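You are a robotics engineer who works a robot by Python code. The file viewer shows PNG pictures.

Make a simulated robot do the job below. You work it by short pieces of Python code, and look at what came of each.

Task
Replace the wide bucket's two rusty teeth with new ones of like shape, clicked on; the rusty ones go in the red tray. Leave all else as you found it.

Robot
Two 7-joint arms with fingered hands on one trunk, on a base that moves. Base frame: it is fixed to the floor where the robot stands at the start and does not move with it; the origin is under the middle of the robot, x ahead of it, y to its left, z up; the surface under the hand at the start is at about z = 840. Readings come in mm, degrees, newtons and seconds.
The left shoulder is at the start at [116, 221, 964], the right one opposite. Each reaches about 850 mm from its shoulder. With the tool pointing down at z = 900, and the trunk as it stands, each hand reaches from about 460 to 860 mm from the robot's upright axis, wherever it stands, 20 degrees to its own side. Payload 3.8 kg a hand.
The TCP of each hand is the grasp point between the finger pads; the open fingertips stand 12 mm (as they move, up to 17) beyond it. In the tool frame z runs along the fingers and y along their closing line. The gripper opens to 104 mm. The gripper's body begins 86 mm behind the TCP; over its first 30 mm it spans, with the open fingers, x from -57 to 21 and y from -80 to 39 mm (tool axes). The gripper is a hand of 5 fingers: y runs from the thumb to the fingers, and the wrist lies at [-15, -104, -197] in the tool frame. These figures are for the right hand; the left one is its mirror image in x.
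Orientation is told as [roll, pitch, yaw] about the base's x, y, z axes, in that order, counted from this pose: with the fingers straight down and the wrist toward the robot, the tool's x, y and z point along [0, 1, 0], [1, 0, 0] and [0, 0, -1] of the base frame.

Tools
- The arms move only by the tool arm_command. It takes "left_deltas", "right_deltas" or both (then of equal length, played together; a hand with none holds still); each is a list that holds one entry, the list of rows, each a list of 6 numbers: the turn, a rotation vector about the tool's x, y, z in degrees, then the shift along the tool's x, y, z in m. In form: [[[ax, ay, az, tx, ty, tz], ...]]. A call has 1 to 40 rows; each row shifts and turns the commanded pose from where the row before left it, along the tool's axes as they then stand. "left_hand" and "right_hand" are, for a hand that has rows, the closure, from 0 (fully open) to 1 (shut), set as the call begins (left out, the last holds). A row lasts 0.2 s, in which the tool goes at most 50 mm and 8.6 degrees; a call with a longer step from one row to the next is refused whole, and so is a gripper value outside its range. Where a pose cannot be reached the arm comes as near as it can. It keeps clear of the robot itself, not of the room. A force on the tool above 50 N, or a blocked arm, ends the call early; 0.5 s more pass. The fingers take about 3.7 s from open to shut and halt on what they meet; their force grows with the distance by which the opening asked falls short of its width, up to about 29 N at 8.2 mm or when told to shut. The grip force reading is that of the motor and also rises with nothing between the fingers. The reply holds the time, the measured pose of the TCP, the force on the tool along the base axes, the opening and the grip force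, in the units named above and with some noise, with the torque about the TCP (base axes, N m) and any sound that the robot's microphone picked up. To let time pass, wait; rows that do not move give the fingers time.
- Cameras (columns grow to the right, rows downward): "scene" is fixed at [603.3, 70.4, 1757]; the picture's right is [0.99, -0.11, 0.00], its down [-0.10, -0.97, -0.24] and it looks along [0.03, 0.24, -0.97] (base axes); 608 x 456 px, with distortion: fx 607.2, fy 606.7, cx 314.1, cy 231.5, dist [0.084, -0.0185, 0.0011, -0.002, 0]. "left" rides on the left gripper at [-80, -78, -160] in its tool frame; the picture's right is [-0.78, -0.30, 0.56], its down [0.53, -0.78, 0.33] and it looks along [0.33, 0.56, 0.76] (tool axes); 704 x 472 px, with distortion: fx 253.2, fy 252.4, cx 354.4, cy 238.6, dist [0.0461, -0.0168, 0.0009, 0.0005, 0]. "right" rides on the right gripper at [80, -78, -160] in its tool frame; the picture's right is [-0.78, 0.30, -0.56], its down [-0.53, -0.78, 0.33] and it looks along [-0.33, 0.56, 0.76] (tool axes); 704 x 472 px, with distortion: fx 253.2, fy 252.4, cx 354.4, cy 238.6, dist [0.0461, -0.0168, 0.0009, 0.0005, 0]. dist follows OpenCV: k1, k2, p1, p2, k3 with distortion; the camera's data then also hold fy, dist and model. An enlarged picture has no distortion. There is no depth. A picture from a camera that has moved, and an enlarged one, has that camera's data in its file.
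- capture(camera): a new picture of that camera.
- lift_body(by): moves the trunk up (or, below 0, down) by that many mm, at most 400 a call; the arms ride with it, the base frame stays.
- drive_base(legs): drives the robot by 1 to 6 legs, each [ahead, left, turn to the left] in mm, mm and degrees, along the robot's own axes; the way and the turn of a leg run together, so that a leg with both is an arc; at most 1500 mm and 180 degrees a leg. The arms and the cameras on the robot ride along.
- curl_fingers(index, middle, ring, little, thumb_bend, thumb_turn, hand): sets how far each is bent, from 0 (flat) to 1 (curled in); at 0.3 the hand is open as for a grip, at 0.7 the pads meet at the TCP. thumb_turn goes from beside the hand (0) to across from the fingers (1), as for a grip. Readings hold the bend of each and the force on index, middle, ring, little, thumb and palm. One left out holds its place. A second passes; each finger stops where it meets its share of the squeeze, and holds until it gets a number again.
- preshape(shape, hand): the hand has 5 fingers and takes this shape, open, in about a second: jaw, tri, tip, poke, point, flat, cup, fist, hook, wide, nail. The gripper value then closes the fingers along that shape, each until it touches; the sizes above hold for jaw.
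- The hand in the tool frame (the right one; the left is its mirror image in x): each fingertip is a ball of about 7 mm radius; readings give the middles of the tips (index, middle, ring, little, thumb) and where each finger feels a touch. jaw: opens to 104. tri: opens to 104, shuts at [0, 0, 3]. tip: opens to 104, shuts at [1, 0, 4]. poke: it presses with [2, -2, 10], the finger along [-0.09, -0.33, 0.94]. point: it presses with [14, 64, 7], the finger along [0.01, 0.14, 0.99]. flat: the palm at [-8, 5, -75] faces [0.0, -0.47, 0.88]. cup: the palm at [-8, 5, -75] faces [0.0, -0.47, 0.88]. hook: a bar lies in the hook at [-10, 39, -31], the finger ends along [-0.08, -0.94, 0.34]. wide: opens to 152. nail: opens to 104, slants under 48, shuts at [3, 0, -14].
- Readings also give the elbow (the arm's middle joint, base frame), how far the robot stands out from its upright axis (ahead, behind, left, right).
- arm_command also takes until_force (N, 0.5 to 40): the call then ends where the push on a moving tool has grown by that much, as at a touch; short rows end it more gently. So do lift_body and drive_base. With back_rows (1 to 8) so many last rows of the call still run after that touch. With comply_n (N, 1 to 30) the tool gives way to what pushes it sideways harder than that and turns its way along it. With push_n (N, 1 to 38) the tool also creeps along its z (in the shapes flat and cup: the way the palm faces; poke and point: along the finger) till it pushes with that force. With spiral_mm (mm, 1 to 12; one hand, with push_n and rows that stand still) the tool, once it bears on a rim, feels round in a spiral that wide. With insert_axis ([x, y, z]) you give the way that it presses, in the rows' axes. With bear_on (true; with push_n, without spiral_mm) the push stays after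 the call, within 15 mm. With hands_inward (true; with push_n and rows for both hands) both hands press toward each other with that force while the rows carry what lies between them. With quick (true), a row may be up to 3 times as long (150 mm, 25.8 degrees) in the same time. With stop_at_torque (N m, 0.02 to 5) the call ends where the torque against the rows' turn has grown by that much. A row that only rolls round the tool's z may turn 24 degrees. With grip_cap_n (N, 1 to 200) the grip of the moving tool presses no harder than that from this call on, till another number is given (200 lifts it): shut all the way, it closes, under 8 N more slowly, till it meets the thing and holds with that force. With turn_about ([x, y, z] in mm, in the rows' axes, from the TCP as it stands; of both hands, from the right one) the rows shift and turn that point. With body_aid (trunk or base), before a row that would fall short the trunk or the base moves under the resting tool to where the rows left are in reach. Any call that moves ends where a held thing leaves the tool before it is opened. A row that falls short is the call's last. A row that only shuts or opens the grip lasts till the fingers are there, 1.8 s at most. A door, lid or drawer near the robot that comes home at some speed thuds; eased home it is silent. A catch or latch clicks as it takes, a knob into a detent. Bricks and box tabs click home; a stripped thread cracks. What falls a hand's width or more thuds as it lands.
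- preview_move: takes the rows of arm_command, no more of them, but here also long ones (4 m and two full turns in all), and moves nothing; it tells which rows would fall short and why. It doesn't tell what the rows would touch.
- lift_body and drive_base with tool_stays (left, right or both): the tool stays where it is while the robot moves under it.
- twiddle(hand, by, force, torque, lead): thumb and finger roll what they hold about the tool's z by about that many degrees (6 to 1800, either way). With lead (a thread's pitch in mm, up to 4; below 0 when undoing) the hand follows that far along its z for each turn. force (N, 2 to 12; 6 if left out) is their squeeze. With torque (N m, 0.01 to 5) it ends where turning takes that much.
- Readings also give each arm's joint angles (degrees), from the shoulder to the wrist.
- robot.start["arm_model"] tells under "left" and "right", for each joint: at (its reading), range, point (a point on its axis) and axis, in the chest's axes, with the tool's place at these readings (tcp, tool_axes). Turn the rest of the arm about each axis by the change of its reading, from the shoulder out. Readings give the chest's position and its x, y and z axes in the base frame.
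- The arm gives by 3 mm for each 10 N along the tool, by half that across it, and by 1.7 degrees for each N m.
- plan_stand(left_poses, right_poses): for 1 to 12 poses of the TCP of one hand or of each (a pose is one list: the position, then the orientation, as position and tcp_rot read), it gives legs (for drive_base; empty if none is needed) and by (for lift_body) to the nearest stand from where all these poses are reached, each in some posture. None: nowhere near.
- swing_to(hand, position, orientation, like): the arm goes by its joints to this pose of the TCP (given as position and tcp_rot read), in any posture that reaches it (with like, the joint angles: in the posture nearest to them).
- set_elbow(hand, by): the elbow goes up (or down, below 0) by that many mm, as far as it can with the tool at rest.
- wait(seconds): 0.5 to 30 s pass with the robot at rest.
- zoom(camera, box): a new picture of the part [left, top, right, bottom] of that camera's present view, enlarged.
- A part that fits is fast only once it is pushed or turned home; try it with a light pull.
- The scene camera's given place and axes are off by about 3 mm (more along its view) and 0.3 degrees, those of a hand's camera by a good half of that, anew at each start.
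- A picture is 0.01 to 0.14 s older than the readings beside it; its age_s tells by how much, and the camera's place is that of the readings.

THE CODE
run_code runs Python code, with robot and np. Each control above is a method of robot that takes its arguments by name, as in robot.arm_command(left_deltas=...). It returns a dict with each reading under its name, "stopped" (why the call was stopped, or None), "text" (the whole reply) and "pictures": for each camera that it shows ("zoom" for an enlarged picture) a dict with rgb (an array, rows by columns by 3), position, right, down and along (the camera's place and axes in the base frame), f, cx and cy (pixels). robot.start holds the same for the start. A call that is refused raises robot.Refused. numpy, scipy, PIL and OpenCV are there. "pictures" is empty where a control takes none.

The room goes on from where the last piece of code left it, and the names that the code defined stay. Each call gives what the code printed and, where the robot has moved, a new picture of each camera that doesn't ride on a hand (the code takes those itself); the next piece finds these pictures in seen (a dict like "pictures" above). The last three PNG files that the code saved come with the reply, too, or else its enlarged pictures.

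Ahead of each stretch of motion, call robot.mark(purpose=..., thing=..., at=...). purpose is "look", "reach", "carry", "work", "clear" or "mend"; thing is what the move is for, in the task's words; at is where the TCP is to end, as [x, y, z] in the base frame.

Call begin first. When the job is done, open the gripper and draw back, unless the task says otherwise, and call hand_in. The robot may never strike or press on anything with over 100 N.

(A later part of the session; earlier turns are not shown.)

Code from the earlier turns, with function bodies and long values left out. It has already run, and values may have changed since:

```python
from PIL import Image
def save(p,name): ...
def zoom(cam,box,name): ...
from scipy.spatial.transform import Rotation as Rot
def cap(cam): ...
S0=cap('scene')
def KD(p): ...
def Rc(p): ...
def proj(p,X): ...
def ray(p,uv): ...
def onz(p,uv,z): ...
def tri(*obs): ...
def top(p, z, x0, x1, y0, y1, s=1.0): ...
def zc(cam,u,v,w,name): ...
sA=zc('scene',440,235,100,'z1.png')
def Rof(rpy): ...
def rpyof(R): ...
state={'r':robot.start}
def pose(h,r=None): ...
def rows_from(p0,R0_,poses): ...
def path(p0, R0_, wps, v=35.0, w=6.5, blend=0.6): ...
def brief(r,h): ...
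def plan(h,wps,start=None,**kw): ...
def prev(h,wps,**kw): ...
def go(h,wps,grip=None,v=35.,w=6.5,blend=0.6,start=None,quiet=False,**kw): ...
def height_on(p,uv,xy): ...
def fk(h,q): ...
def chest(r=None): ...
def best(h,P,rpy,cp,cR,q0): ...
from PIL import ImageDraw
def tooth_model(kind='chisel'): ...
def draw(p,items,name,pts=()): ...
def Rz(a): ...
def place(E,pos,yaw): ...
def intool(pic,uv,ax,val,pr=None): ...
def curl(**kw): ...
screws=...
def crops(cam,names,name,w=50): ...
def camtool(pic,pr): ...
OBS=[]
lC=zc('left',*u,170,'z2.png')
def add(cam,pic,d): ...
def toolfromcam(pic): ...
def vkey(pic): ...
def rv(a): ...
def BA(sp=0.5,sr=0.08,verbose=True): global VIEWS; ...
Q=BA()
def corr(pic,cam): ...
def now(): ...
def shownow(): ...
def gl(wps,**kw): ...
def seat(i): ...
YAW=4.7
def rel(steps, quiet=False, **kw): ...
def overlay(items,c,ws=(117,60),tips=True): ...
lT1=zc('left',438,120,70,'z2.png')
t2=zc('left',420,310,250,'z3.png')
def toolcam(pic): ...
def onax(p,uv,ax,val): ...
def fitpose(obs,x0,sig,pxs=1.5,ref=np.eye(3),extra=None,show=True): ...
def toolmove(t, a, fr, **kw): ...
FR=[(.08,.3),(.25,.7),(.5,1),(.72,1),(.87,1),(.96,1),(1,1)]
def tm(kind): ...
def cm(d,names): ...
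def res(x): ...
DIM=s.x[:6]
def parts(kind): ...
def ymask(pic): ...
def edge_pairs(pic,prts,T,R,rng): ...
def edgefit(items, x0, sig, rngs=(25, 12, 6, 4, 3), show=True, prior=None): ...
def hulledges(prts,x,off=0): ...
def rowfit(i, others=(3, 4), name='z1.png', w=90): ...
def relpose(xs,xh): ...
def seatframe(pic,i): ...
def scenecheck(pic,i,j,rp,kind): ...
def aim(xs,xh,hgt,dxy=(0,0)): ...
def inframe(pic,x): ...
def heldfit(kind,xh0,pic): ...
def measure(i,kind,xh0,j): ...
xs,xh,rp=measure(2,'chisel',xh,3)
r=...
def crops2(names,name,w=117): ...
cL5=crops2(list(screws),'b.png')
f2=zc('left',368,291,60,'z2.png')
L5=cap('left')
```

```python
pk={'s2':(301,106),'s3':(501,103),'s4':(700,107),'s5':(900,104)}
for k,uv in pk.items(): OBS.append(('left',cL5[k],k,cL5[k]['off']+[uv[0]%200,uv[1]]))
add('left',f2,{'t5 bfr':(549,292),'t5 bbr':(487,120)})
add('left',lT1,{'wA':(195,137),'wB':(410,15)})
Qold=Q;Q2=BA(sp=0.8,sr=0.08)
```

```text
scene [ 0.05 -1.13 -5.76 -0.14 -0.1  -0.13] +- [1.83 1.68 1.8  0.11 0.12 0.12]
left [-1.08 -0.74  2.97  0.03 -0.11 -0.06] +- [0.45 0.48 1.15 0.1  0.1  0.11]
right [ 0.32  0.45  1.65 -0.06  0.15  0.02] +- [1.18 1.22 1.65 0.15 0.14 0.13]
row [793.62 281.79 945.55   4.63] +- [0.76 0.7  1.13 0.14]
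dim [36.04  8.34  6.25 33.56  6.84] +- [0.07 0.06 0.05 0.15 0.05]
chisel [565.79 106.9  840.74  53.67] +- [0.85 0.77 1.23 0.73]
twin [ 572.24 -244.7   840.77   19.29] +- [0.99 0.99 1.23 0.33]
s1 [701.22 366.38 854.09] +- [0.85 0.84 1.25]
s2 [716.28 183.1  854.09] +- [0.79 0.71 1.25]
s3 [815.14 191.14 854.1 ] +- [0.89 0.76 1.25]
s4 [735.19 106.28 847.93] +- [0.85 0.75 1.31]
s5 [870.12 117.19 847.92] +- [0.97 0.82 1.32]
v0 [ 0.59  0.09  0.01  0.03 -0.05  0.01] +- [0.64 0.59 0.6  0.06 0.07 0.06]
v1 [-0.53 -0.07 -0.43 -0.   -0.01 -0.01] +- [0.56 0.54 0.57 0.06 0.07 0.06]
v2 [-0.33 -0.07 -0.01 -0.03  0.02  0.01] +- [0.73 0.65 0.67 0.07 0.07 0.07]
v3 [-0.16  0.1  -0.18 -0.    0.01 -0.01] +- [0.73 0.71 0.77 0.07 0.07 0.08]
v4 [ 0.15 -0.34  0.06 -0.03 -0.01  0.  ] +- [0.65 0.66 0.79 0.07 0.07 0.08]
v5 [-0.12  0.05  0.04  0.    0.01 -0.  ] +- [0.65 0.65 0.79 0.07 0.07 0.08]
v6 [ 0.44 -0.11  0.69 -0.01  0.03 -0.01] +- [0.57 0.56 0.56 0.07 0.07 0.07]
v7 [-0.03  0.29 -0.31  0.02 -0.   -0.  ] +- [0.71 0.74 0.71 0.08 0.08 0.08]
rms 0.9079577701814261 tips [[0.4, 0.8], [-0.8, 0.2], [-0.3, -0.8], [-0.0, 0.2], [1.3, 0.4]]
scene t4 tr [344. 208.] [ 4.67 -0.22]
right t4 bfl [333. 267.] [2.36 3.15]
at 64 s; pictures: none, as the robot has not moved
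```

```python
Q=Q2;YAW=float(Q['row'][3])
for k in screws: screws[k]=Q[k].copy()
SC5={k:Rof([0,0,YAW]).T@(screws[k]-seat(5)) for k in screws}
def screwfit(c,pk,extra=[]):
    p,R=now();x0=np.r_[R.T@(seat(5)-p),np.degrees(Rot.from_matrix(R.T@Rof([0,0,YAW])).as_rotvec())]
    print('seat by readings',x0)
    return fitpose([(toolcam(c[k]),[SC5[k]],[c[k]['off']+[uv[0]%200,uv[1]]]) for k,uv in pk.items()]+extra,x0,[2,2,2,.1,.1,.1])
xs=screwfit(cL5,pk)
o={'b--':(549,292),'b-+':(487,120),'s--':(449,252),'s-+':(383,68),'s+-':(224,368)}
x2=fitpose([(toolcam(f2),cm(DIM,o),list(o.values()))],xs,[2,2,.1,.05,.05,.05])
REF5=(f2,x2.copy())
# pinch middle is at tool (-0.4,-0.5,3.5); tooth axis at that height:
ax=x2[:3]+rv(x2[3:])@[0,0,-(x2[2]-3.5)];t=ax-[-0.6,-0.5,3.5];t[2]=0;print(t)
r=toolmove(t,[0,0,0],[(.6,.6),(1,1)]+[(1,1)]*5,left_hand=1.0,grip_cap_n=10.5)
f3=zc('left',358,283,90,'z1.png')
```

```text
seat by readings [-2.78 -3.22  9.67  2.39  0.24  0.42]
fit [-2.6  -3.53 10.06  2.39  0.24  0.42] +- [0.2  0.2  0.41 0.1  0.1  0.06] res [-0.2, 0.0, -0.3, 0.2, 0.2, -0.3, 0.3, 0.2]
fit [-2.64 -3.62 10.08  2.4   0.26  0.45] +- [0.06 0.06 0.1  0.05 0.05 0.05] res [1.3, 0.2, -2.0, -2.3, -1.6, -3.2, -0.1, -0.9, 2.1, 6.1]
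[-2.07 -2.84  0.  ]
t 66.0 stopped None
  left position [799.0, 211.0, 955.3]
  left tcp_rot [-0.2, -2.5, 5.0]
  left contact_force [0.9, 0.1, 1.0]
  left moment [0.0, 0.0, -0.02]
  left grip_width 10.4
  left grip_force 10.7
  left finger forces [9.2, 0.1, 0.0, 0.0, 8.9, 0.1]
  left fingertips [[-0.7, 11.4, 4.1], [8.8, -3.2, -53.3], [23.9, -6.8, -61.9], [36.2, -7.8, -67.1], [0.0, -11.7, 1.5]]
  left joint angles [121.9, 39.5, -73.0, 77.8, 66.0, -84.4, 40.5]
  left elbow [439.3, 384.7, 1011.3]
  left_mean force [0.29, -0.17, 0.15]
  left_touch [[-0.9, 7.6, 4.1], None, None, None, [0.7, -5.6, 3.0]]
  right_mean force [-0.1, 0.08, -0.29]
  left joints allow a turn about the tool's z of [80.0, -80.0]
  robot x, y, heading [82.1, 0.8, -0.2]
  chest position [161.5, -0.1, 977.8]
  cam-pose [798.   210.15 955.11] [-0.25 -2.38  5.08]  fk [798.19 210.42 956.19]
at 66 s; pictures: scene, z1.png
```

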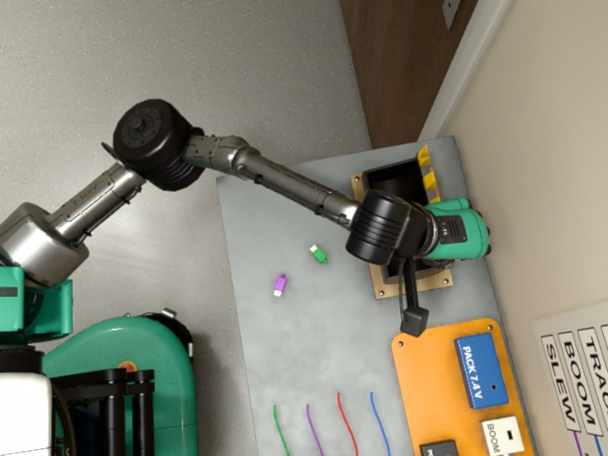

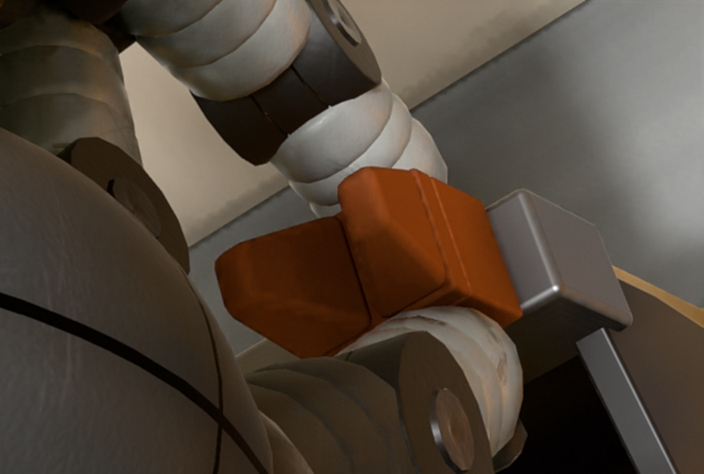

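```python
robot.mark(purpose='work',thing='rusty twin tooth',at=(seat(5)+[0,0,32]).tolist())
r=rel([[0,0,d] for d in (1,1.5,2,2,2,2,2.5,3,3,3)])
f4=zc('left',365,288,100,'z1.png')
cL6=crops2(['s2','s3','s4','s5'],'b.png')
```

```text
t 68.6 stopped stopped in row 10 (left hand): the held thing left the tool; the commanded pose is now the measured one
  left position [799.0, 211.2, 979.2]
  left tcp_rot [-0.2, -2.5, 4.9]
  left contact_force [-0.6, -0.1, -0.1]
  left moment [-0.02, 0.02, 0.0]
  left grip_width 0.6
  left grip_force 0.0
  left finger forces [0.0, 0.0, 0.0, 0.0, 0.0, 0.0]
  left fingertips [[-1.0, 8.2, 4.8], [9.0, -4.3, -48.2], [25.1, -6.9, -55.8], [36.2, -9.2, -61.8], [0.2, -8.6, 2.7]]
  left joint angles [124.8, 38.0, -73.6, 74.7, 67.6, -85.5, 38.9]
  left elbow [438.3, 377.7, 1027.8]
  left joints allow a turn about the tool's z of [70.0, -80.0]
  robot x, y, heading [82.1, 0.8, -0.2]
  chest position [162.3, 0.5, 978.2]
  stopped in row 10 (left hand) the held thing left the tool; the commanded pose is now the measured one
  cam-pose [797.34 211.01 979.41] [-0.25 -2.45  5.12]  fk [799.83 211.39 978.76]
at 69 s; pictures: scene, z1.png, b.png
```

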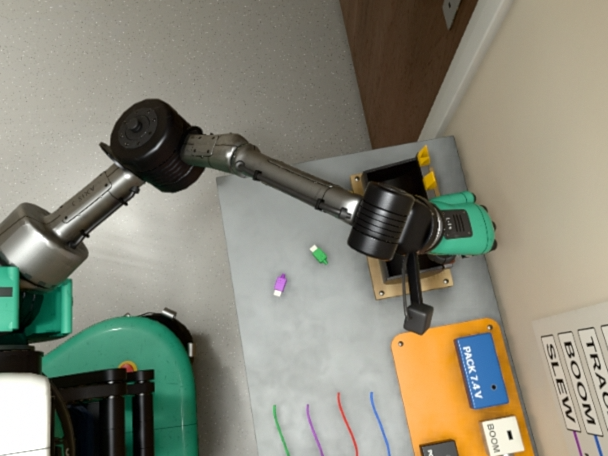

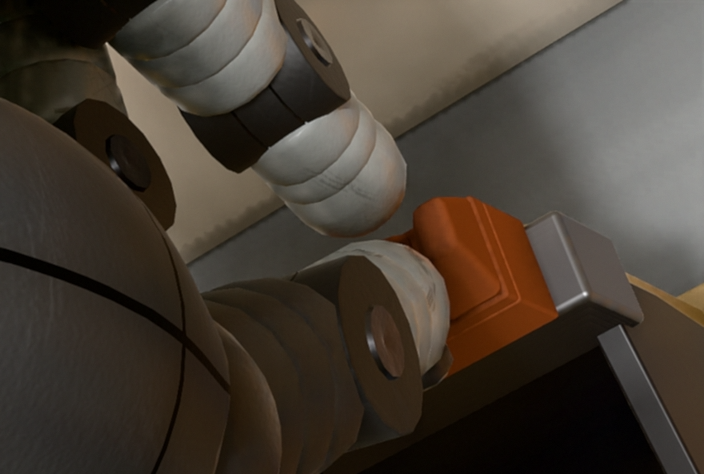

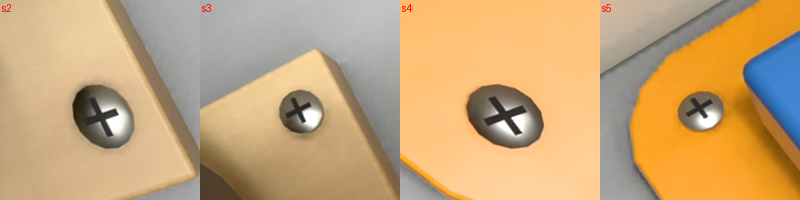

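```python
xs=screwfit(cL6,{'s2':(101,117),'s3':(299,108),'s4':(504,116),'s5':(699,107)})
robot.mark(purpose='mend',thing='rusty twin tooth',at=(seat(5)+[0,0,9.5]).tolist())
r=robot.preshape(shape='tri',hand='left');state['r']=r
t,a=aim(xs,np.array([0.1,-0.8,9.3,2.4,0,0]),0);print(t,a)
fr=np.r_[np.linspace(0,1,11)[1:],1,1,1]
r=toolmove(t,a,[(f,min(1,2*f)) for f in fr],left_hand=0.76)
cL7=crops2(['s2','s3','s4','s5'],'b.png')
f5=zc('left',358,283,110,'z2.png')
draw(toolcam(f5),[(hulledges(parts('twin')[:1],np.array([0.1,-0.8,9.3,2.4,0,0])),(0,255,255))],'z2.png',r['left_fingertips'])
```

```text
seat by readings [-1.1   0.55 33.92  2.45  0.24  0.49]
fit [-0.27 -1.22 32.74  2.44  0.25  0.47] +- [0.21 0.2  0.47 0.1  0.1  0.07] res [-0.8, -0.5, -0.4, 1.4, 0.4, -0.6, 1.0, -0.1]
[-0.42 -0.41 23.44] [0.04 0.24 0.47]
t 72.2 stopped None
  left position [799.2, 209.9, 953.9]
  left tcp_rot [-0.1, -2.5, 4.5]
  left contact_force [0.5, 1.2, -0.2]
  left moment [-0.02, 0.02, -0.02]
  left grip_width 23.8
  left grip_force 0.1
  left finger forces [0.1, 0.0, 0.0, 0.1, 0.0, 0.1]
  left fingertips [[-8.8, 18.9, 4.2], [8.9, 18.9, 3.8], [25.0, -7.6, -54.9], [35.9, -7.5, -62.0], [0.3, -19.5, 3.1]]
  left joint angles [122.0, 39.8, -73.8, 77.8, 66.7, -83.7, 40.0]
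  left elbow [435.0, 386.3, 1014.5]
  left_mean force [0.23, -0.21, -0.18]
  right_mean force [-0.23, -0.28, 0.35]
  left joints allow a turn about the tool's z of [80.0, -80.0]
  robot x, y, heading [82.1, 0.8, -0.2]
  chest position [162.2, 0.5, 978.2]
  cam-pose [797.9  210.14 953.97] [-0.16 -2.4   4.51]  fk [799.25 211.79 953.17]
at 72 s; pictures: scene, b.png, z2.png
```

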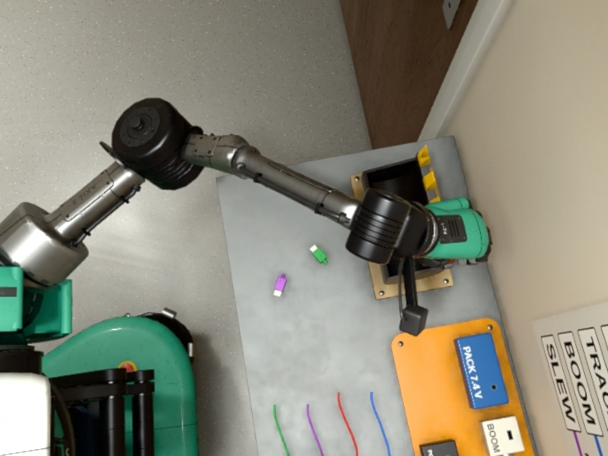

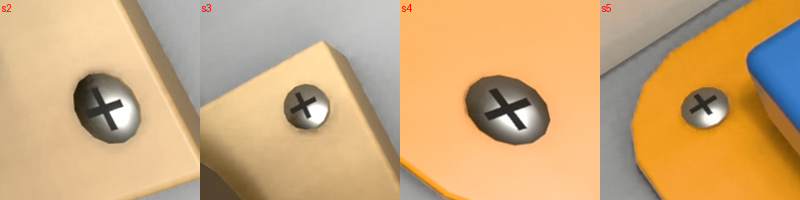

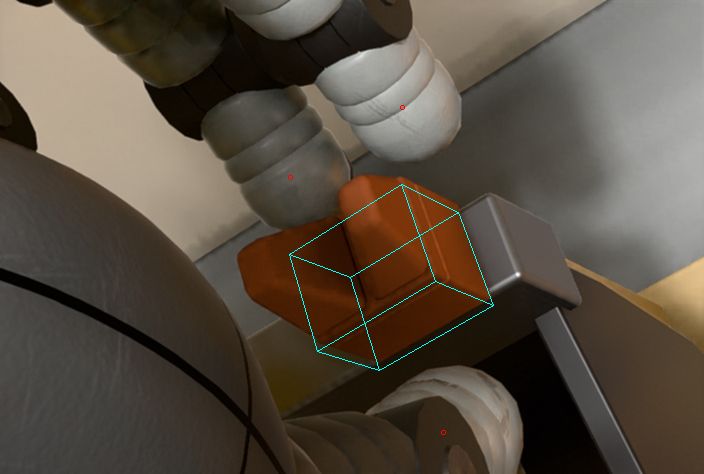

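```python
xs=screwfit(cL7,{'s2':(104,109),'s3':(303,104),'s4':(506,109),'s5':(703,104)})
t=np.array([xs[0]-0.0,xs[1]+0.8,0]);print(t)
r=toolmove(t,[0,0,0],[(1,1)]*7,left_hand=1.0,grip_cap_n=22)
f6=zc('left',358,283,110,'z2.png')
```

```text
seat by readings [-0.29  1.16  8.48  2.4   0.16 -0.12]
fit [-0.28  0.14  8.45  2.4   0.17 -0.09] +- [0.2  0.2  0.42 0.1  0.1  0.06] res [-0.4, -0.2, -0.0, 1.0, 0.4, -0.5, -0.1, -0.1]
[-0.28  0.94  0.  ]
t 74.9 stopped None
  left position [800.5, 210.4, 954.1]
  left tcp_rot [-0.1, -2.5, 4.4]
  left contact_force [-0.5, 0.8, -0.2]
  left moment [-0.02, -0.03, -0.02]
  left grip_width 7.3
  left grip_force 21.8
  left finger forces [9.5, 10.4, 0.1, 0.0, 20.1, 0.0]
  left fingertips [[-9.4, 10.1, 3.7], [7.7, 9.9, 3.4], [25.2, -4.6, -65.4], [36.7, -5.7, -70.5], [-0.2, -12.3, 3.4]]
  left joint angles [122.0, 39.4, -73.8, 77.2, 66.6, -83.6, 39.8]
  left elbow [437.0, 385.1, 1012.7]
  left_mean force [-0.59, -0.42, 0.15]
  left_touch [[-7.5, 5.7, 3.7], [7.5, 4.6, 3.3], None, None, [-0.2, -7.5, 2.2]]
  right_mean force [-0.06, -0.01, -0.16]
  left joints allow a turn about the tool's z of [80.0, -80.0]
  robot x, y, heading [82.1, 0.8, -0.2]
  chest position [162.2, 0.5, 978.2]
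  cam-pose [801.63 210.4  953.52] [-0.18 -2.46  4.53]  fk [801.11 211.15 953.26]
at 75 s; pictures: scene, z2.png
```

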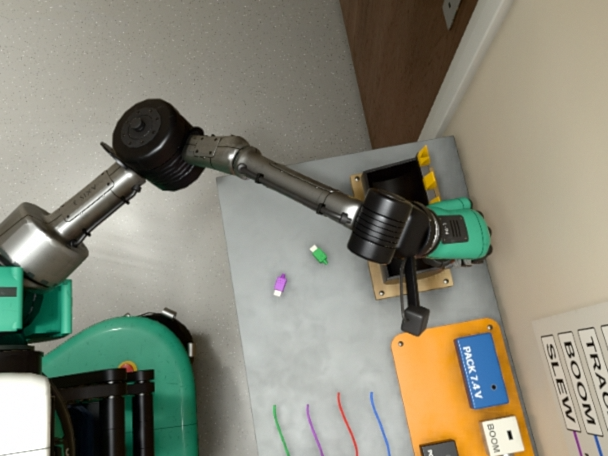

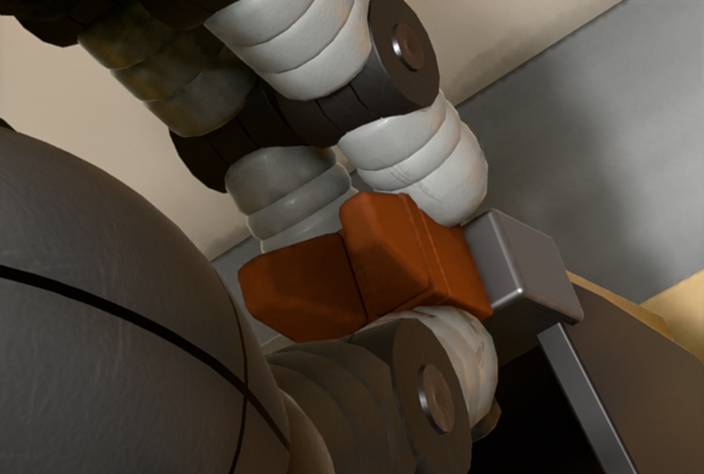

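```python
robot.mark(purpose='work',thing='rusty twin tooth',at=(seat(5)+[0,0,48]).tolist())
r=rel([[0,0,d] for d in (1,2,2.5,2.5,2.5,2.5,3,4,6,8,6)])
f7=zc('left',375,295,100,'z1.png')
cL8=crops2(['s2','s3','s4','s5'],'b.png')
n5=zc('left',*proj(corr(cap('left'),'left'),seat(5)+[0,-5,2])[0],50,'z3.png')
```

```text
t 77.4 stopped None
  left position [800.7, 209.2, 994.3]
  left tcp_rot [-0.2, -2.3, 4.4]
  left contact_force [-0.3, 0.3, 0.8]
  left moment [-0.03, -0.04, 0.01]
  left grip_width 7.5
  left grip_force 15.3
  left finger forces [8.1, 13.0, 0.0, 0.0, 13.3, 0.0]
  left fingertips [[-9.4, 9.6, 2.3], [8.8, 8.2, 3.0], [25.2, -4.6, -65.4], [36.7, -5.7, -70.5], [-3.1, -9.9, 2.5]]
  left joint angles [125.6, 36.2, -71.9, 71.7, 67.5, -86.9, 36.7]
  left elbow [441.6, 368.8, 1031.0]
  left_touch [[-4.6, 7.3, 2.8], [7.6, 5.4, 2.7], None, None, [0.0, -5.1, 2.3]]
  left joints allow a turn about the tool's z of [70.0, -70.0]
  robot x, y, heading [82.1, 0.8, -0.2]
  chest position [162.2, 0.5, 978.2]
  heard pop
  cam-pose [801.2  209.58 993.92] [-0.29 -2.36  4.53]  fk [801.52 210.73 994.46]
at 77 s; pictures: scene, z1.png, b.png, z3.png
```

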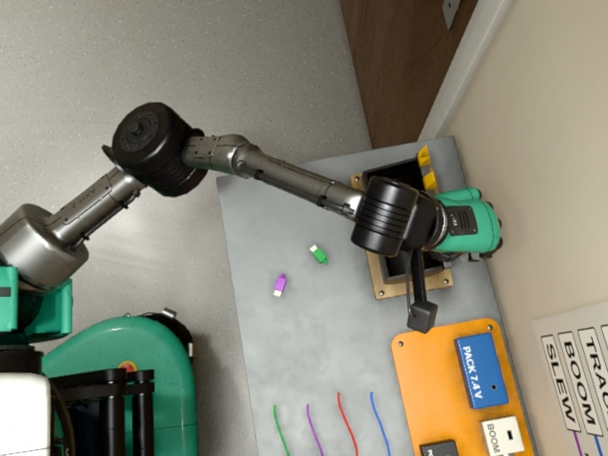

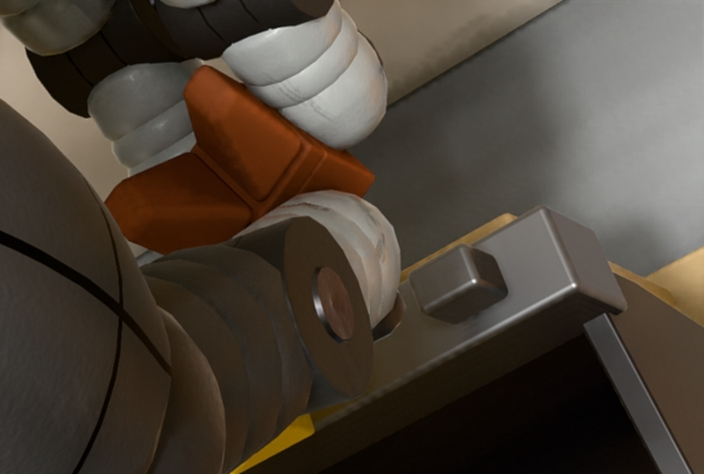

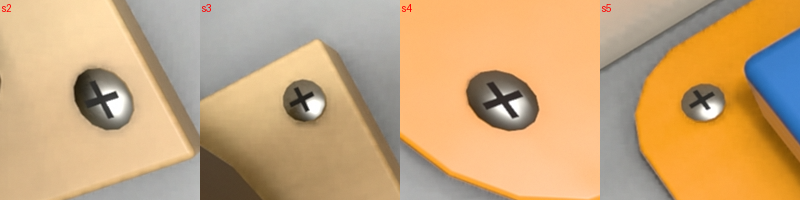

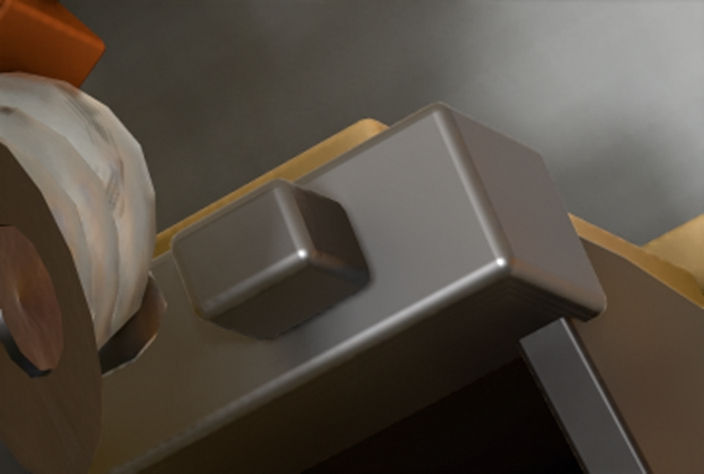

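```python
xs=screwfit(cL8,{'s2':(102,99),'s3':(302,98),'s4':(503,100),'s5':(701,100)})
pp=inframe(toolcam(n5),xs)
print('peg bottom',[onz(pp,u,0) for u in [(373,281),(341,204),(270,341)]],'top',[onz(pp,u,-8.3) for u in [(283,178),(169,239),(201,320)]])
LIP=[onz(pp,u,0) for u in [(440,103),(500,263)]];print('lip',LIP)
t2c=corr(t2,'left')
print('tray by left cam',[onz(t2c,u,862) for u in [(338,341),(432,25),(140,235),(205,10)]])
print('tooth1',[onz(t2c,u,843) for u in [(309,173),(279,209)]],onz(t2c,(250,162),866))
T1=onz(t2c,(250,162),866)[:2]
fp=np.array([(x,y) for x in np.linspace(-19,18,6) for y in np.linspace(5,35,6)]+[(x,y) for x in (-11,0,11) for y in np.linspace(-38,5,8)])
cen=np.array([612.2,-108.8]);Rt=Rz(-7)[:2,:2]
for yaw in range(-20,-101,-10):
    A=Rof([0,0,yaw])[:2,:2];b=[]
    for x in range(580,645,2):
        for y in range(-150,-65,2):
            P=fp@A.T+[x,y];l=np.abs((P-cen)@Rt)
            b.append((min(39.5-l[:,0].max(),51-l[:,1].max(),np.linalg.norm(P-T1,axis=1).min()-10),x,y))
    print(yaw,max(b))
```

```text
seat by readings [ 0.74 -3.71 48.26  2.36  0.29 -0.11]
fit [ 0.41 -3.74 48.34  2.36  0.29 -0.11] +- [0.21 0.21 0.51 0.1  0.1  0.07] res [-0.0, 0.6, -0.2, 0.9, -0.6, -0.8, 1.0, -0.7]
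peg bottom [array([-4.22, -2.82,  0.  ]), array([-4.19,  2.55,  0.  ]), array([ 3.69, -3.05,  0.  ])] top [array([-4.33,  2.44, -8.3 ]), array([ 4.22,  2.6 , -8.3 ]), array([ 4.12, -2.96, -8.3 ])]
lip [array([-12.86,   5.19,   0.  ]), array([-12.28,  -5.61,   0.  ])]
tray by left cam [array([581.78, -50.88, 862.  ]), array([ 565.25, -145.78,  862.  ]), array([657.96, -67.85, 862.  ]), array([ 649.26, -152.2 ,  862.  ])]
tooth1 [array([606.93, -99.23, 843.  ]), array([615.97, -85.74, 843.  ])] [617.14 -97.37 866.  ]
-20 (np.float64(0.6432431737670186), 610, -132)
-30 (np.float64(0.1353243283828789), 610, -126)
-40 (np.float64(0.9179536923026177), 610, -122)
-50 (np.float64(0.7308728673490705), 608, -120)
-60 (np.float64(0.8283580255704024), 604, -118)
-70 (np.float64(1.2156854663180496), 600, -116)
-80 (np.float64(2.6687345208701743), 596, -116)
-90 (np.float64(2.4931655246724365), 594, -114)
-100 (np.float64(0.2887062497535595), 594, -106)
at 77 s; pictures: none, as the robot has not moved
```

```python
wps=[([765,165,1003],[0,-2,-3]),([610,-90,935],[0,0,-74]),([596,-117,900],[0,0,-80],25),([596,-117,875],[0,0,-80],14)]
pv=prev('left',wps,w=7.5)
if 'every row' in pv['text']:
    robot.mark(purpose='carry',thing='rusty twin tooth to the red tray',at=[596,-117,855])
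    r=gl(wps,w=7.5,grip_cap_n=14)
    p,R=now();t3=zc('left',375,295,240,'z1.png')
    rim=np.array([np.r_[cen+Rt@[a*41,b*52.5],862] for a,b in ((1,1),(1,-1),(-1,-1),(-1,1))])
    draw(corr(t3,'left'),[(np.stack([rim,np.roll(rim,1,0)],1),(0,255,255))],'z1.png',[np.r_[T1,866],[p[0],p[1],843]])
```

```text
17 rows: every row is in reach
left fingertips at the last pose, as now bent (base frame): [[590.0, -126.0, 871.0], [608.0, -123.0, 870.0], [621.0, -108.0, 939.0], [632.0, -104.0, 944.0], [593.0, -106.0, 872.0]]
t 81.2 stopped None
  left position [595.3, -113.6, 874.7]
  left tcp_rot [0.1, 0.6, -80.0]
  left contact_force [-1.0, 0.4, -0.6]
  left moment [0.0, -0.04, -0.03]
  left grip_width 8.2
  left grip_force 9.5
  left finger forces [3.2, 7.0, 0.0, 0.1, 7.2, 0.0]
  left fingertips [[-8.1, 7.3, 2.5], [10.5, 9.8, 3.5], [25.2, -4.6, -65.4], [36.7, -5.7, -70.5], [-0.5, -11.3, 1.9]]
  left joint angles [109.1, 16.7, -68.9, 93.3, 90.7, -74.0, -4.3]
  left elbow [486.0, 277.7, 959.6]
  left_touch [[-2.8, 6.0, 2.7], [7.7, 5.8, 3.2], None, None, [1.8, -6.2, 3.3]]
  left joints allow a turn about the tool's z of [90.0, -160.0]
  robot x, y, heading [82.1, 0.8, -0.2]
  chest position [162.3, 0.4, 978.0]
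  cam-pose [ 595.13 -115.56  873.76] [  0.14   0.55 -79.85]  fk [ 594.91 -114.95  873.46]
at 81 s; pictures: scene, z1.png
```

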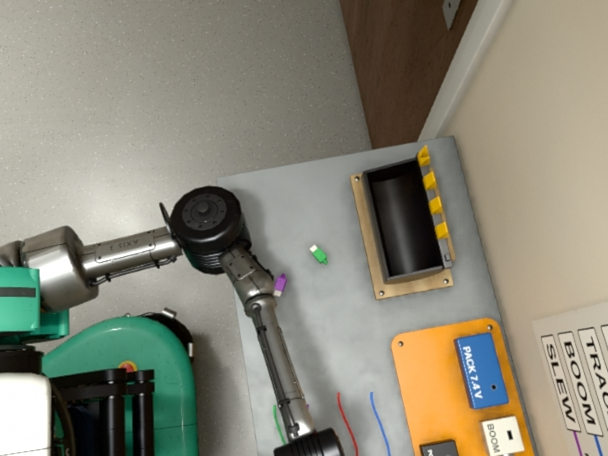

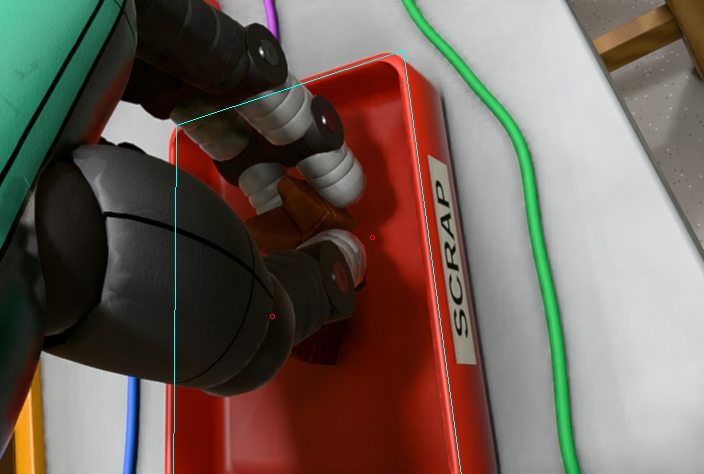

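```python
lT2=zc('left',*proj(corr(cap('left'),'left'),Q['twin'][:3]+[0,0,17])[0],80,'z2.png')
r=rel([[0.2,-0.5,-5],[0.2,-0.5,-5],[0,0,-4],[0,0,-2],[0,0,-1.5],[0,0,-1.5],[0,0,-1]],until_force=2)
t4=zc('left',375,295,200,'z1.png')
```

```text
t 83.3 stopped stopped in row 7 (left hand): the force on the tool changed by as much as was asked; the commanded pose now lies on the row's line, as far along as the tool got
  left position [595.8, -118.3, 854.8]
  left tcp_rot [0.1, 0.5, -79.9]
  left contact_force [-0.1, -0.2, 2.0]
  left moment [0.04, 0.0, -0.01]
  left grip_width 9.7
  left grip_force 10.2
  left finger forces [3.8, 8.0, 0.0, 0.1, 8.5, 0.0]
  left fingertips [[-8.1, 7.3, 2.5], [10.0, 10.5, 3.2], [25.2, -4.6, -65.4], [36.7, -5.7, -70.5], [-0.5, -11.3, 1.9]]
  left joint angles [108.0, 17.2, -70.9, 93.9, 89.8, -71.7, -4.5]
  left elbow [486.8, 281.4, 948.7]
  left_touch [[-4.6, 6.9, 4.8], [7.4, 6.9, 2.1], None, None, [2.5, -6.9, 2.7]]
  left joints allow a turn about the tool's z of [90.0, -160.0]
  robot x, y, heading [82.0, 0.8, -0.2]
  chest position [161.8, 0.5, 978.6]
  stopped in row 7 (left hand) the force on the tool changed by as much as was asked; the commanded pose now lies on the row's line, as far along as the tool got
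  cam-pose [ 595.69 -116.19  856.37] [  0.14   0.54 -79.8 ]  fk [ 595.79 -116.8   855.45]
at 83 s; pictures: scene, z2.png, z1.png
```

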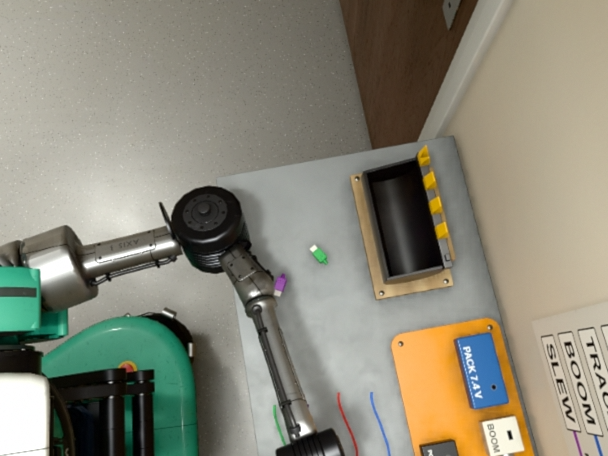

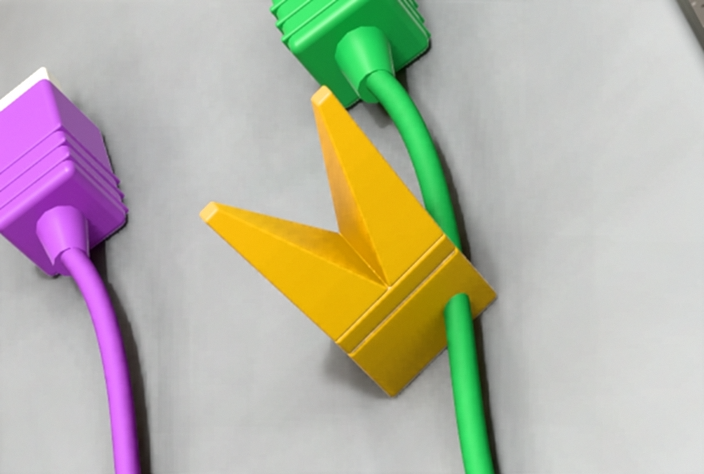

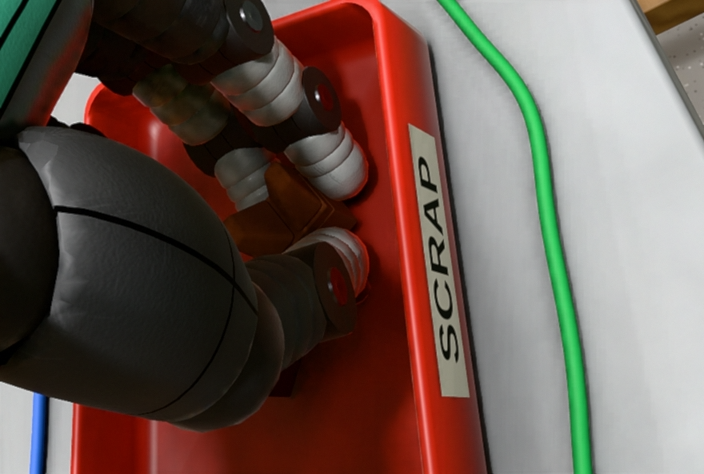

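```python
robot.mark(purpose='clear',thing='rusty twin tooth in the red tray',at=[593,-129,915])
r=rel([[0,0,0.4],[0,0,0.4],[0,0,0.6],[0,0,1],[0,0,5],[0,0,14],[-1,-3,22],[-2,-9,17]],left_hand=0.75)
t5=zc('left',400,330,250,'z3.png')
TW_=Q['twin'][:3].copy();TY=Q['twin'][3]-90
wps=[(TW_+[1,8,70],[0,-2.5,TY]),(TW_+[0,0,54],[0,-2.5,TY],4)]
pv=prev('left',wps,v=15)
if 'every row' in pv['text'] and max(r['left_finger forces'])<0.8:
    robot.mark(purpose='reach',thing='new twin tooth',at=(TW_+[0,0,14]).tolist())
    r=robot.preshape(shape='tip',hand='left');state['r']=r
    r=gl(wps,v=15,grip=0.77)
    p,R=now();x0=np.r_[R.T@(TW_-p),np.degrees(Rot.from_matrix(R.T@Rof([0,0,TY])).as_rotvec())];print(x0)
    w1=zc('left',*proj(corr(cap('left'),'left'),TW_+[0,0,17])[0],70,'z1.png')
    xw=edgefit([(toolcam(w1),parts('twin'),0)],x0,[3,3,1,.2,.2,2])
    draw(toolcam(w1),[(hulledges(parts('twin'),xw),(0,255,255))],'z1.png')
```

```text
t 86.2 stopped None
  left position [592.1, -127.0, 916.9]
  left tcp_rot [0.1, 0.5, -79.9]
  left contact_force [-0.7, -0.2, 0.1]
  left moment [0.01, 0.01, 0.03]
  left grip_width 24.4
  left grip_force 0.0
  left finger forces [0.0, 0.0, 0.0, 0.0, 0.0, 0.0]
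  left fingertips [[-7.9, 20.2, 4.5], [8.0, 19.9, 3.9], [24.5, -7.3, -55.2], [36.5, -8.2, -62.0], [-0.1, -21.0, 2.6]]
  left joint angles [113.6, 12.9, -66.8, 88.6, 93.1, -77.2, -3.6]
  left elbow [486.2, 263.7, 984.1]
  left joints allow a turn about the tool's z of [80.0, -150.0]
  robot x, y, heading [82.0, 0.8, -0.2]
  chest position [162.1, 0.5, 978.6]
  cam-pose [ 592.75 -127.7   916.34] [  0.14   0.64 -79.79]  fk [ 593.48 -127.21  916.51]
14 rows: every row is in reach
left fingertips at the last pose, as now bent (base frame): [[572.0, -268.0, 891.0], [588.0, -262.0, 891.0], [594.0, -229.0, 948.0], [604.0, -224.0, 955.0], [566.0, -226.0, 890.0]]
t 90.4 stopped None
  left position [570.3, -245.7, 896.4]
  left tcp_rot [-0.1, -2.7, -71.2]
  left contact_force [0.7, -0.7, -0.5]
  left moment [-0.01, 0.01, -0.01]
  left grip_width 23.1
  left grip_force 0.1
  left finger forces [0.0, 0.0, 0.1, 0.1, 0.0, 0.0]
  left fingertips [[0.3, 19.2, 3.3], [8.8, -3.6, -48.2], [24.5, -7.3, -55.2], [36.5, -8.2, -62.0], [0.5, -19.4, 3.2]]
  left joint angles [123.3, -1.7, -81.0, 80.2, 90.7, -61.5, 14.0]
  left elbow [483.4, 182.1, 1026.7]
  left joints allow a turn about the tool's z of [60.0, -80.0]
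  robot x, y, heading [82.1, 0.8, -0.2]
  chest position [162.3, 0.4, 978.0]
  cam-pose [ 570.67 -246.36  895.04] [ -0.2   -2.62 -70.94]  fk [ 570.85 -245.06  895.61]
[ 2.22 -3.54 54.15  2.62  0.21 -0.24]
edgefit [ 2.81 -2.6  54.89  2.53  0.24 -0.27] +- [0.21 0.2  0.61 0.14 0.14 0.28] n 94 mad 0.36 mean 0.1
at 90 s; pictures: scene, z3.png, z1.png
```

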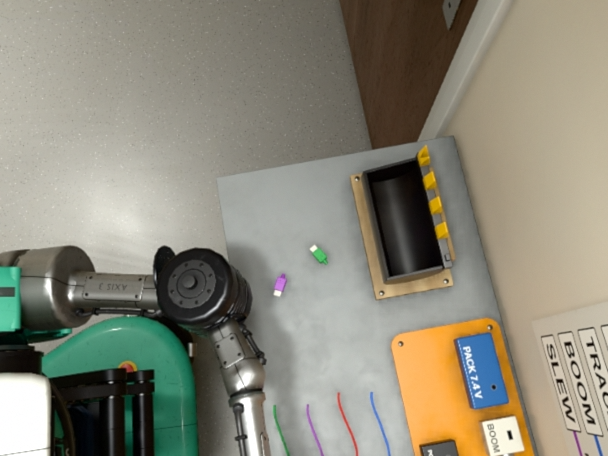

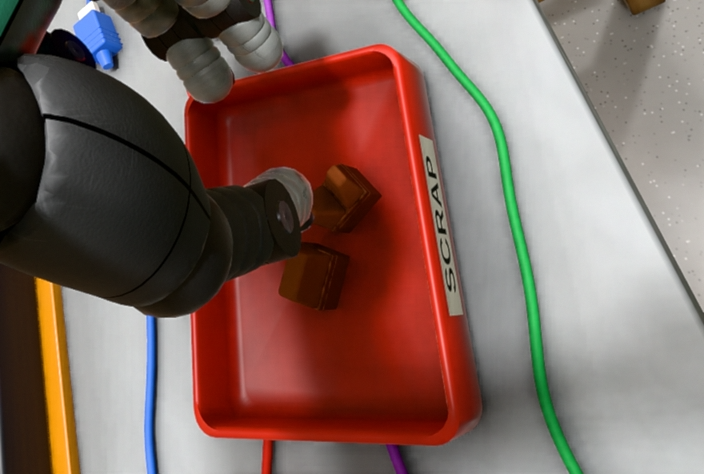

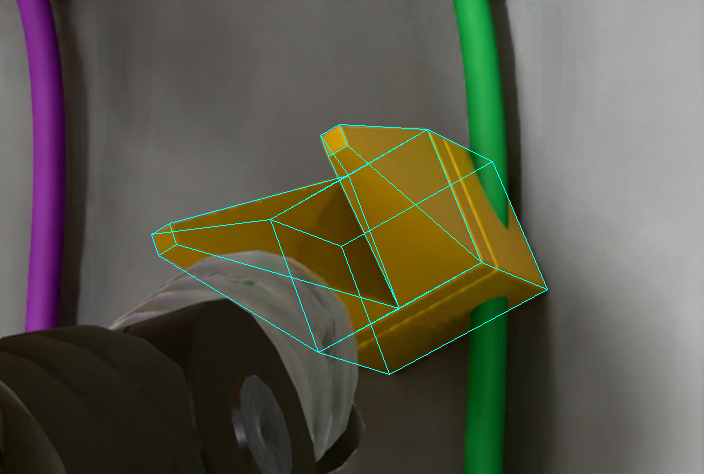

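```python
GT=np.array([-0.3,-0.8,14.2,2.5,0,0.7])
t,a=aim(xw,GT,0);print(t,a)
r=toolmove(t,a,FR)
w2=zc('left',358,283,90,'z1.png')
xw=edgefit([(toolcam(w2),parts('twin'),0)],GT,[3,3,1,.3,.3,2],rngs=(35,20,10,5,3))
draw(toolcam(w2),[(hulledges(parts('twin'),xw),(0,255,255))],'z1.png')
```

```text
[ 3.06 -1.8  40.69] [ 0.03  0.26 -0.96]
t 92.2 stopped None
  left position [575.4, -245.3, 854.4]
  left tcp_rot [0.2, -2.8, -70.0]
  left contact_force [0.2, -0.5, 0.5]
  left moment [0.0, -0.01, 0.03]
  left grip_width 23.1
  left grip_force 0.1
  left finger forces [0.1, 0.0, 0.0, 0.0, 0.0, 0.0]
  left fingertips [[0.3, 19.2, 3.3], [8.8, -3.6, -48.2], [24.5, -7.3, -55.2], [36.5, -8.2, -62.0], [0.5, -19.4, 3.2]]
  left joint angles [119.7, -0.9, -84.1, 82.5, 86.0, -58.2, 16.7]
  left elbow [488.6, 185.6, 1004.8]
  left joints allow a turn about the tool's z of [60.0, -80.0]
  robot x, y, heading [82.1, 0.8, -0.2]
  chest position [162.2, 0.4, 978.1]
  cam-pose [ 573.94 -244.66  853.43] [  0.03  -2.74 -69.8 ]  fk [ 575.48 -244.78  854.54]
edgefit [-0.83 -1.97 14.26  2.54  0.07  0.89] +- [0.16 0.16 0.36 0.18 0.17 0.33] n 115 mad 0.36 mean -0.05
at 92 s; pictures: scene, z1.png
```

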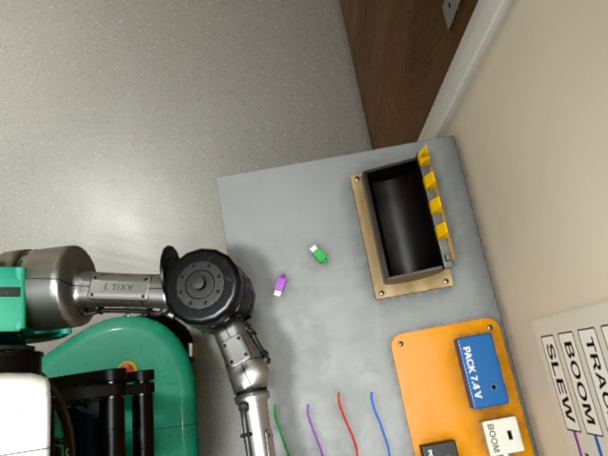

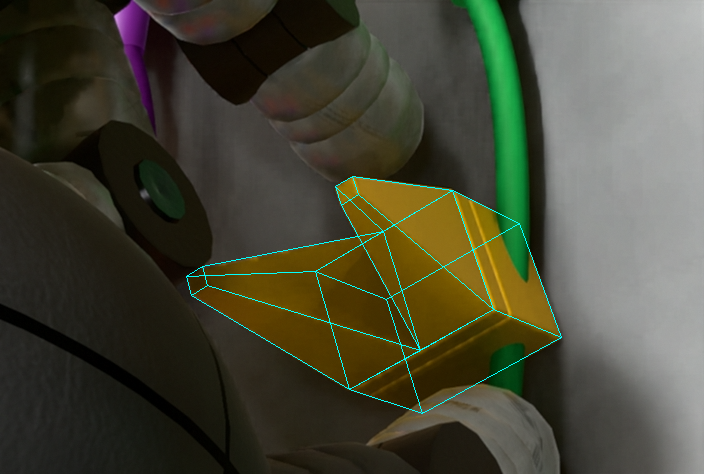

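```python
r=toolmove([-0.5,-1.1,0.4],[0,0,0],[(1,1)]*6,left_hand=1.0,grip_cap_n=10)
w3=zc('left',358,283,90,'z1.png')
xh=heldfit('twin',GT,toolcam(w3))
draw(toolcam(w3),[(hulledges(parts('twin'),xh),(0,255,255))],'z1.png')
```

```text
t 93.8 stopped None
  left position [573.1, -244.2, 853.9]
  left tcp_rot [0.2, -2.8, -70.0]
  left contact_force [-0.5, 0.2, -0.2]
  left moment [0.01, 0.0, 0.01]
  left grip_width 9.9
  left grip_force 10.1
  left finger forces [9.5, 0.1, 0.1, 0.1, 9.4, 0.1]
  left fingertips [[-0.9, 10.2, 4.4], [7.5, -4.2, -54.2], [25.0, -7.3, -61.8], [36.2, -6.8, -67.1], [0.1, -13.4, 2.6]]
  left joint angles [119.7, -0.7, -84.1, 83.0, 85.9, -58.2, 17.0]
  left elbow [490.1, 189.7, 1003.4]
  left_mean force [0.15, -0.12, 0.18]
  left_touch [[-0.6, 6.0, 4.2], None, None, None, [-0.5, -7.1, 2.9]]
  right_mean force [-0.12, -0.14, -0.15]
  left joints allow a turn about the tool's z of [60.0, -80.0]
  robot x, y, heading [82.1, 0.8, -0.2]
  chest position [162.3, 0.4, 978.1]
  cam-pose [ 572.64 -242.64  854.36] [ -0.01  -2.72 -69.79]  fk [ 573.76 -244.2   854.35]
held (np.int64(93), array([-0.86, -1.65, 13.2 ,  1.5 , -0.68,  2.46]))
at 94 s; pictures: scene, z1.png
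```

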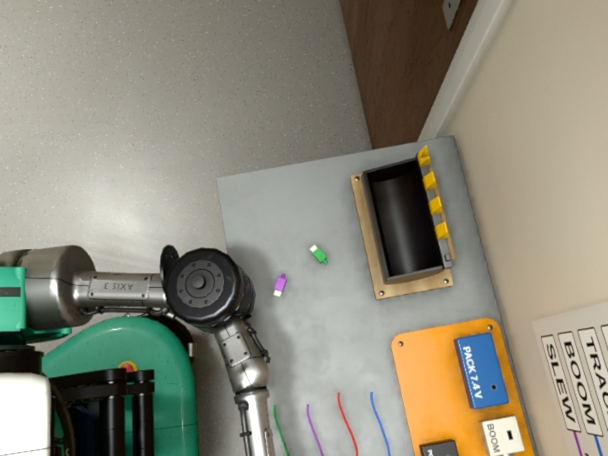

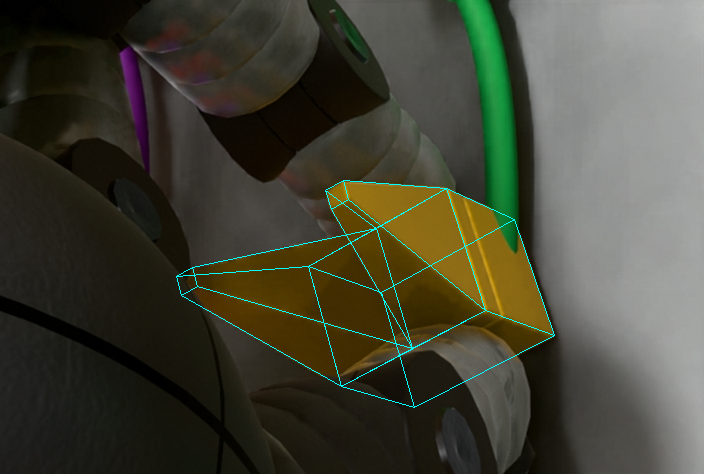

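```python
robot.mark(purpose='carry',thing='new twin tooth to the bucket',at=(seat(5)+[0,0,14]).tolist())
r=rel([[0,0,3],[0,0,7],[0,1,12],[1,3,12]])
w4=zc('left',385,270,220,'z1.png')
```

```text
t 95.0 stopped None
  left position [574.8, -240.1, 886.6]
  left tcp_rot [0.2, -2.8, -70.0]
  left contact_force [-0.2, -0.5, -0.7]
  left moment [-0.03, -0.02, -0.02]
  left grip_width 10.0
  left grip_force 10.1
  left finger forces [9.4, 0.1, 0.0, 0.1, 9.3, 0.1]
  left fingertips [[-0.9, 10.2, 4.4], [7.5, -2.8, -57.3], [25.4, -5.8, -65.0], [37.1, -5.0, -71.4], [0.1, -13.4, 2.6]]
  left joint angles [122.7, -0.5, -81.9, 81.7, 89.4, -60.7, 15.5]
  left elbow [483.7, 191.2, 1023.4]
  left_touch [[-1.2, 6.3, 3.9], None, None, None, [-0.1, -6.8, 3.4]]
  left joints allow a turn about the tool's z of [60.0, -80.0]
  robot x, y, heading [82.1, 0.8, -0.2]
  chest position [162.2, 0.4, 978.2]
  cam-pose [ 575.29 -239.63  888.09] [ -0.05  -2.72 -69.82]  fk [ 574.58 -239.74  887.2 ]
at 95 s; pictures: scene, z1.png
```

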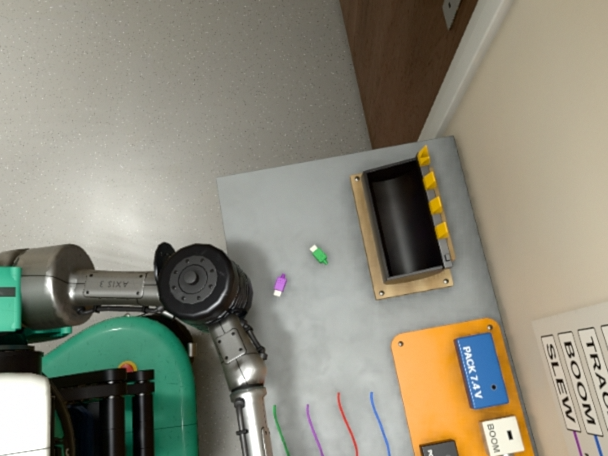

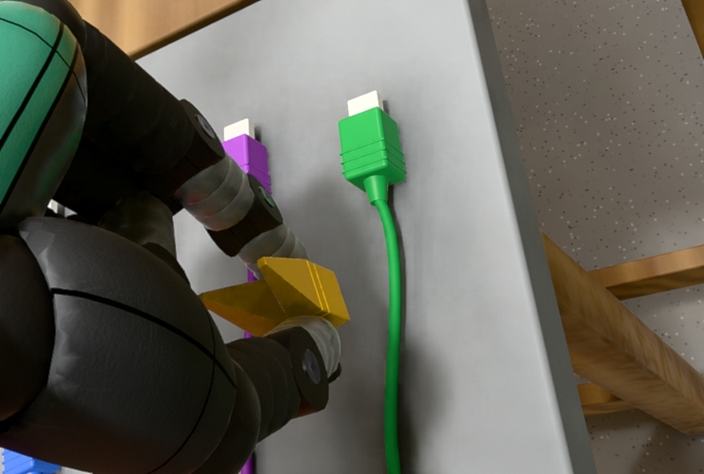

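```python
w5=zc('left',358,283,90,'z1.png');xh=heldfit('twin',xh,toolcam(w5))
Rg=Rof([0,0,YAW])@rv(xh[3:]).T;pg=seat(5)-Rg@xh[:3];print(pg,rpyof(Rg))
wps=[([600,-175,935],[0,-2.5,-60]),([782,180,1003],[0,-2,3]),(pg+[0,0,40],Rg,20),(pg+[0,0,24],Rg,10)]
pv=prev('left',wps)
if 'every row' in pv['text']:
    r=gl(wps)
    w6=zc('left',364,288,100,'z1.png');xh=heldfit('twin',xh,toolcam(w6))
    draw(toolcam(w6),[(hulledges(parts('twin'),xh),(0,255,255))],'z1.png')
    cL9=crops2(['s2','s3','s4','s5'],'b.png')
    w6s=zc('scene',*proj(corr(S0,'scene'),seat(5)+[0,0,22])[0],50,'z3.png')
```

```text
held (np.int64(96), array([-0.63, -1.41, 13.58,  1.47, -0.49,  2.21]))
[800.42 210.58 959.16] [ 0.46 -1.48  6.83]
20 rows: every row is in reach
left fingertips at the last pose, as now bent (base frame): [[811.0, 212.0, 980.0], [795.0, 218.0, 1042.0], [791.0, 235.0, 1049.0], [790.0, 246.0, 1055.0], [788.0, 210.0, 982.0]]
t 99.3 stopped None
  left position [800.5, 210.3, 983.4]
  left tcp_rot [0.5, -1.7, 6.9]
  left contact_force [0.7, -0.4, 0.0]
  left moment [-0.01, -0.02, 0.01]
  left grip_width 10.0
  left grip_force 10.7
  left finger forces [9.3, 0.0, 0.0, 0.0, 9.3, 0.0]
  left fingertips [[-0.9, 10.2, 4.4], [7.5, -2.8, -57.3], [25.4, -5.8, -65.0], [37.1, -5.0, -71.4], [0.1, -13.4, 2.6]]
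  left joint angles [135.3, 37.3, -89.0, 72.4, 77.0, -81.2, 41.7]
  left elbow [430.9, 374.0, 1062.1]
  left_touch [[-0.8, 6.5, 3.7], None, None, None, [0.2, -6.7, 3.5]]
  left joints allow a turn about the tool's z of [70.0, -70.0]
  robot x, y, heading [82.1, 0.8, -0.2]
  chest position [162.0, -0.3, 977.5]
  cam-pose [799.91 209.2  983.74] [ 0.36 -1.67  7.05]  fk [799.61 210.35 984.01]
held (np.int64(90), array([-0.79, -1.49, 13.39,  1.59, -0.69,  2.46]))
at 99 s; pictures: scene, z1.png, b.png, z3.png
```

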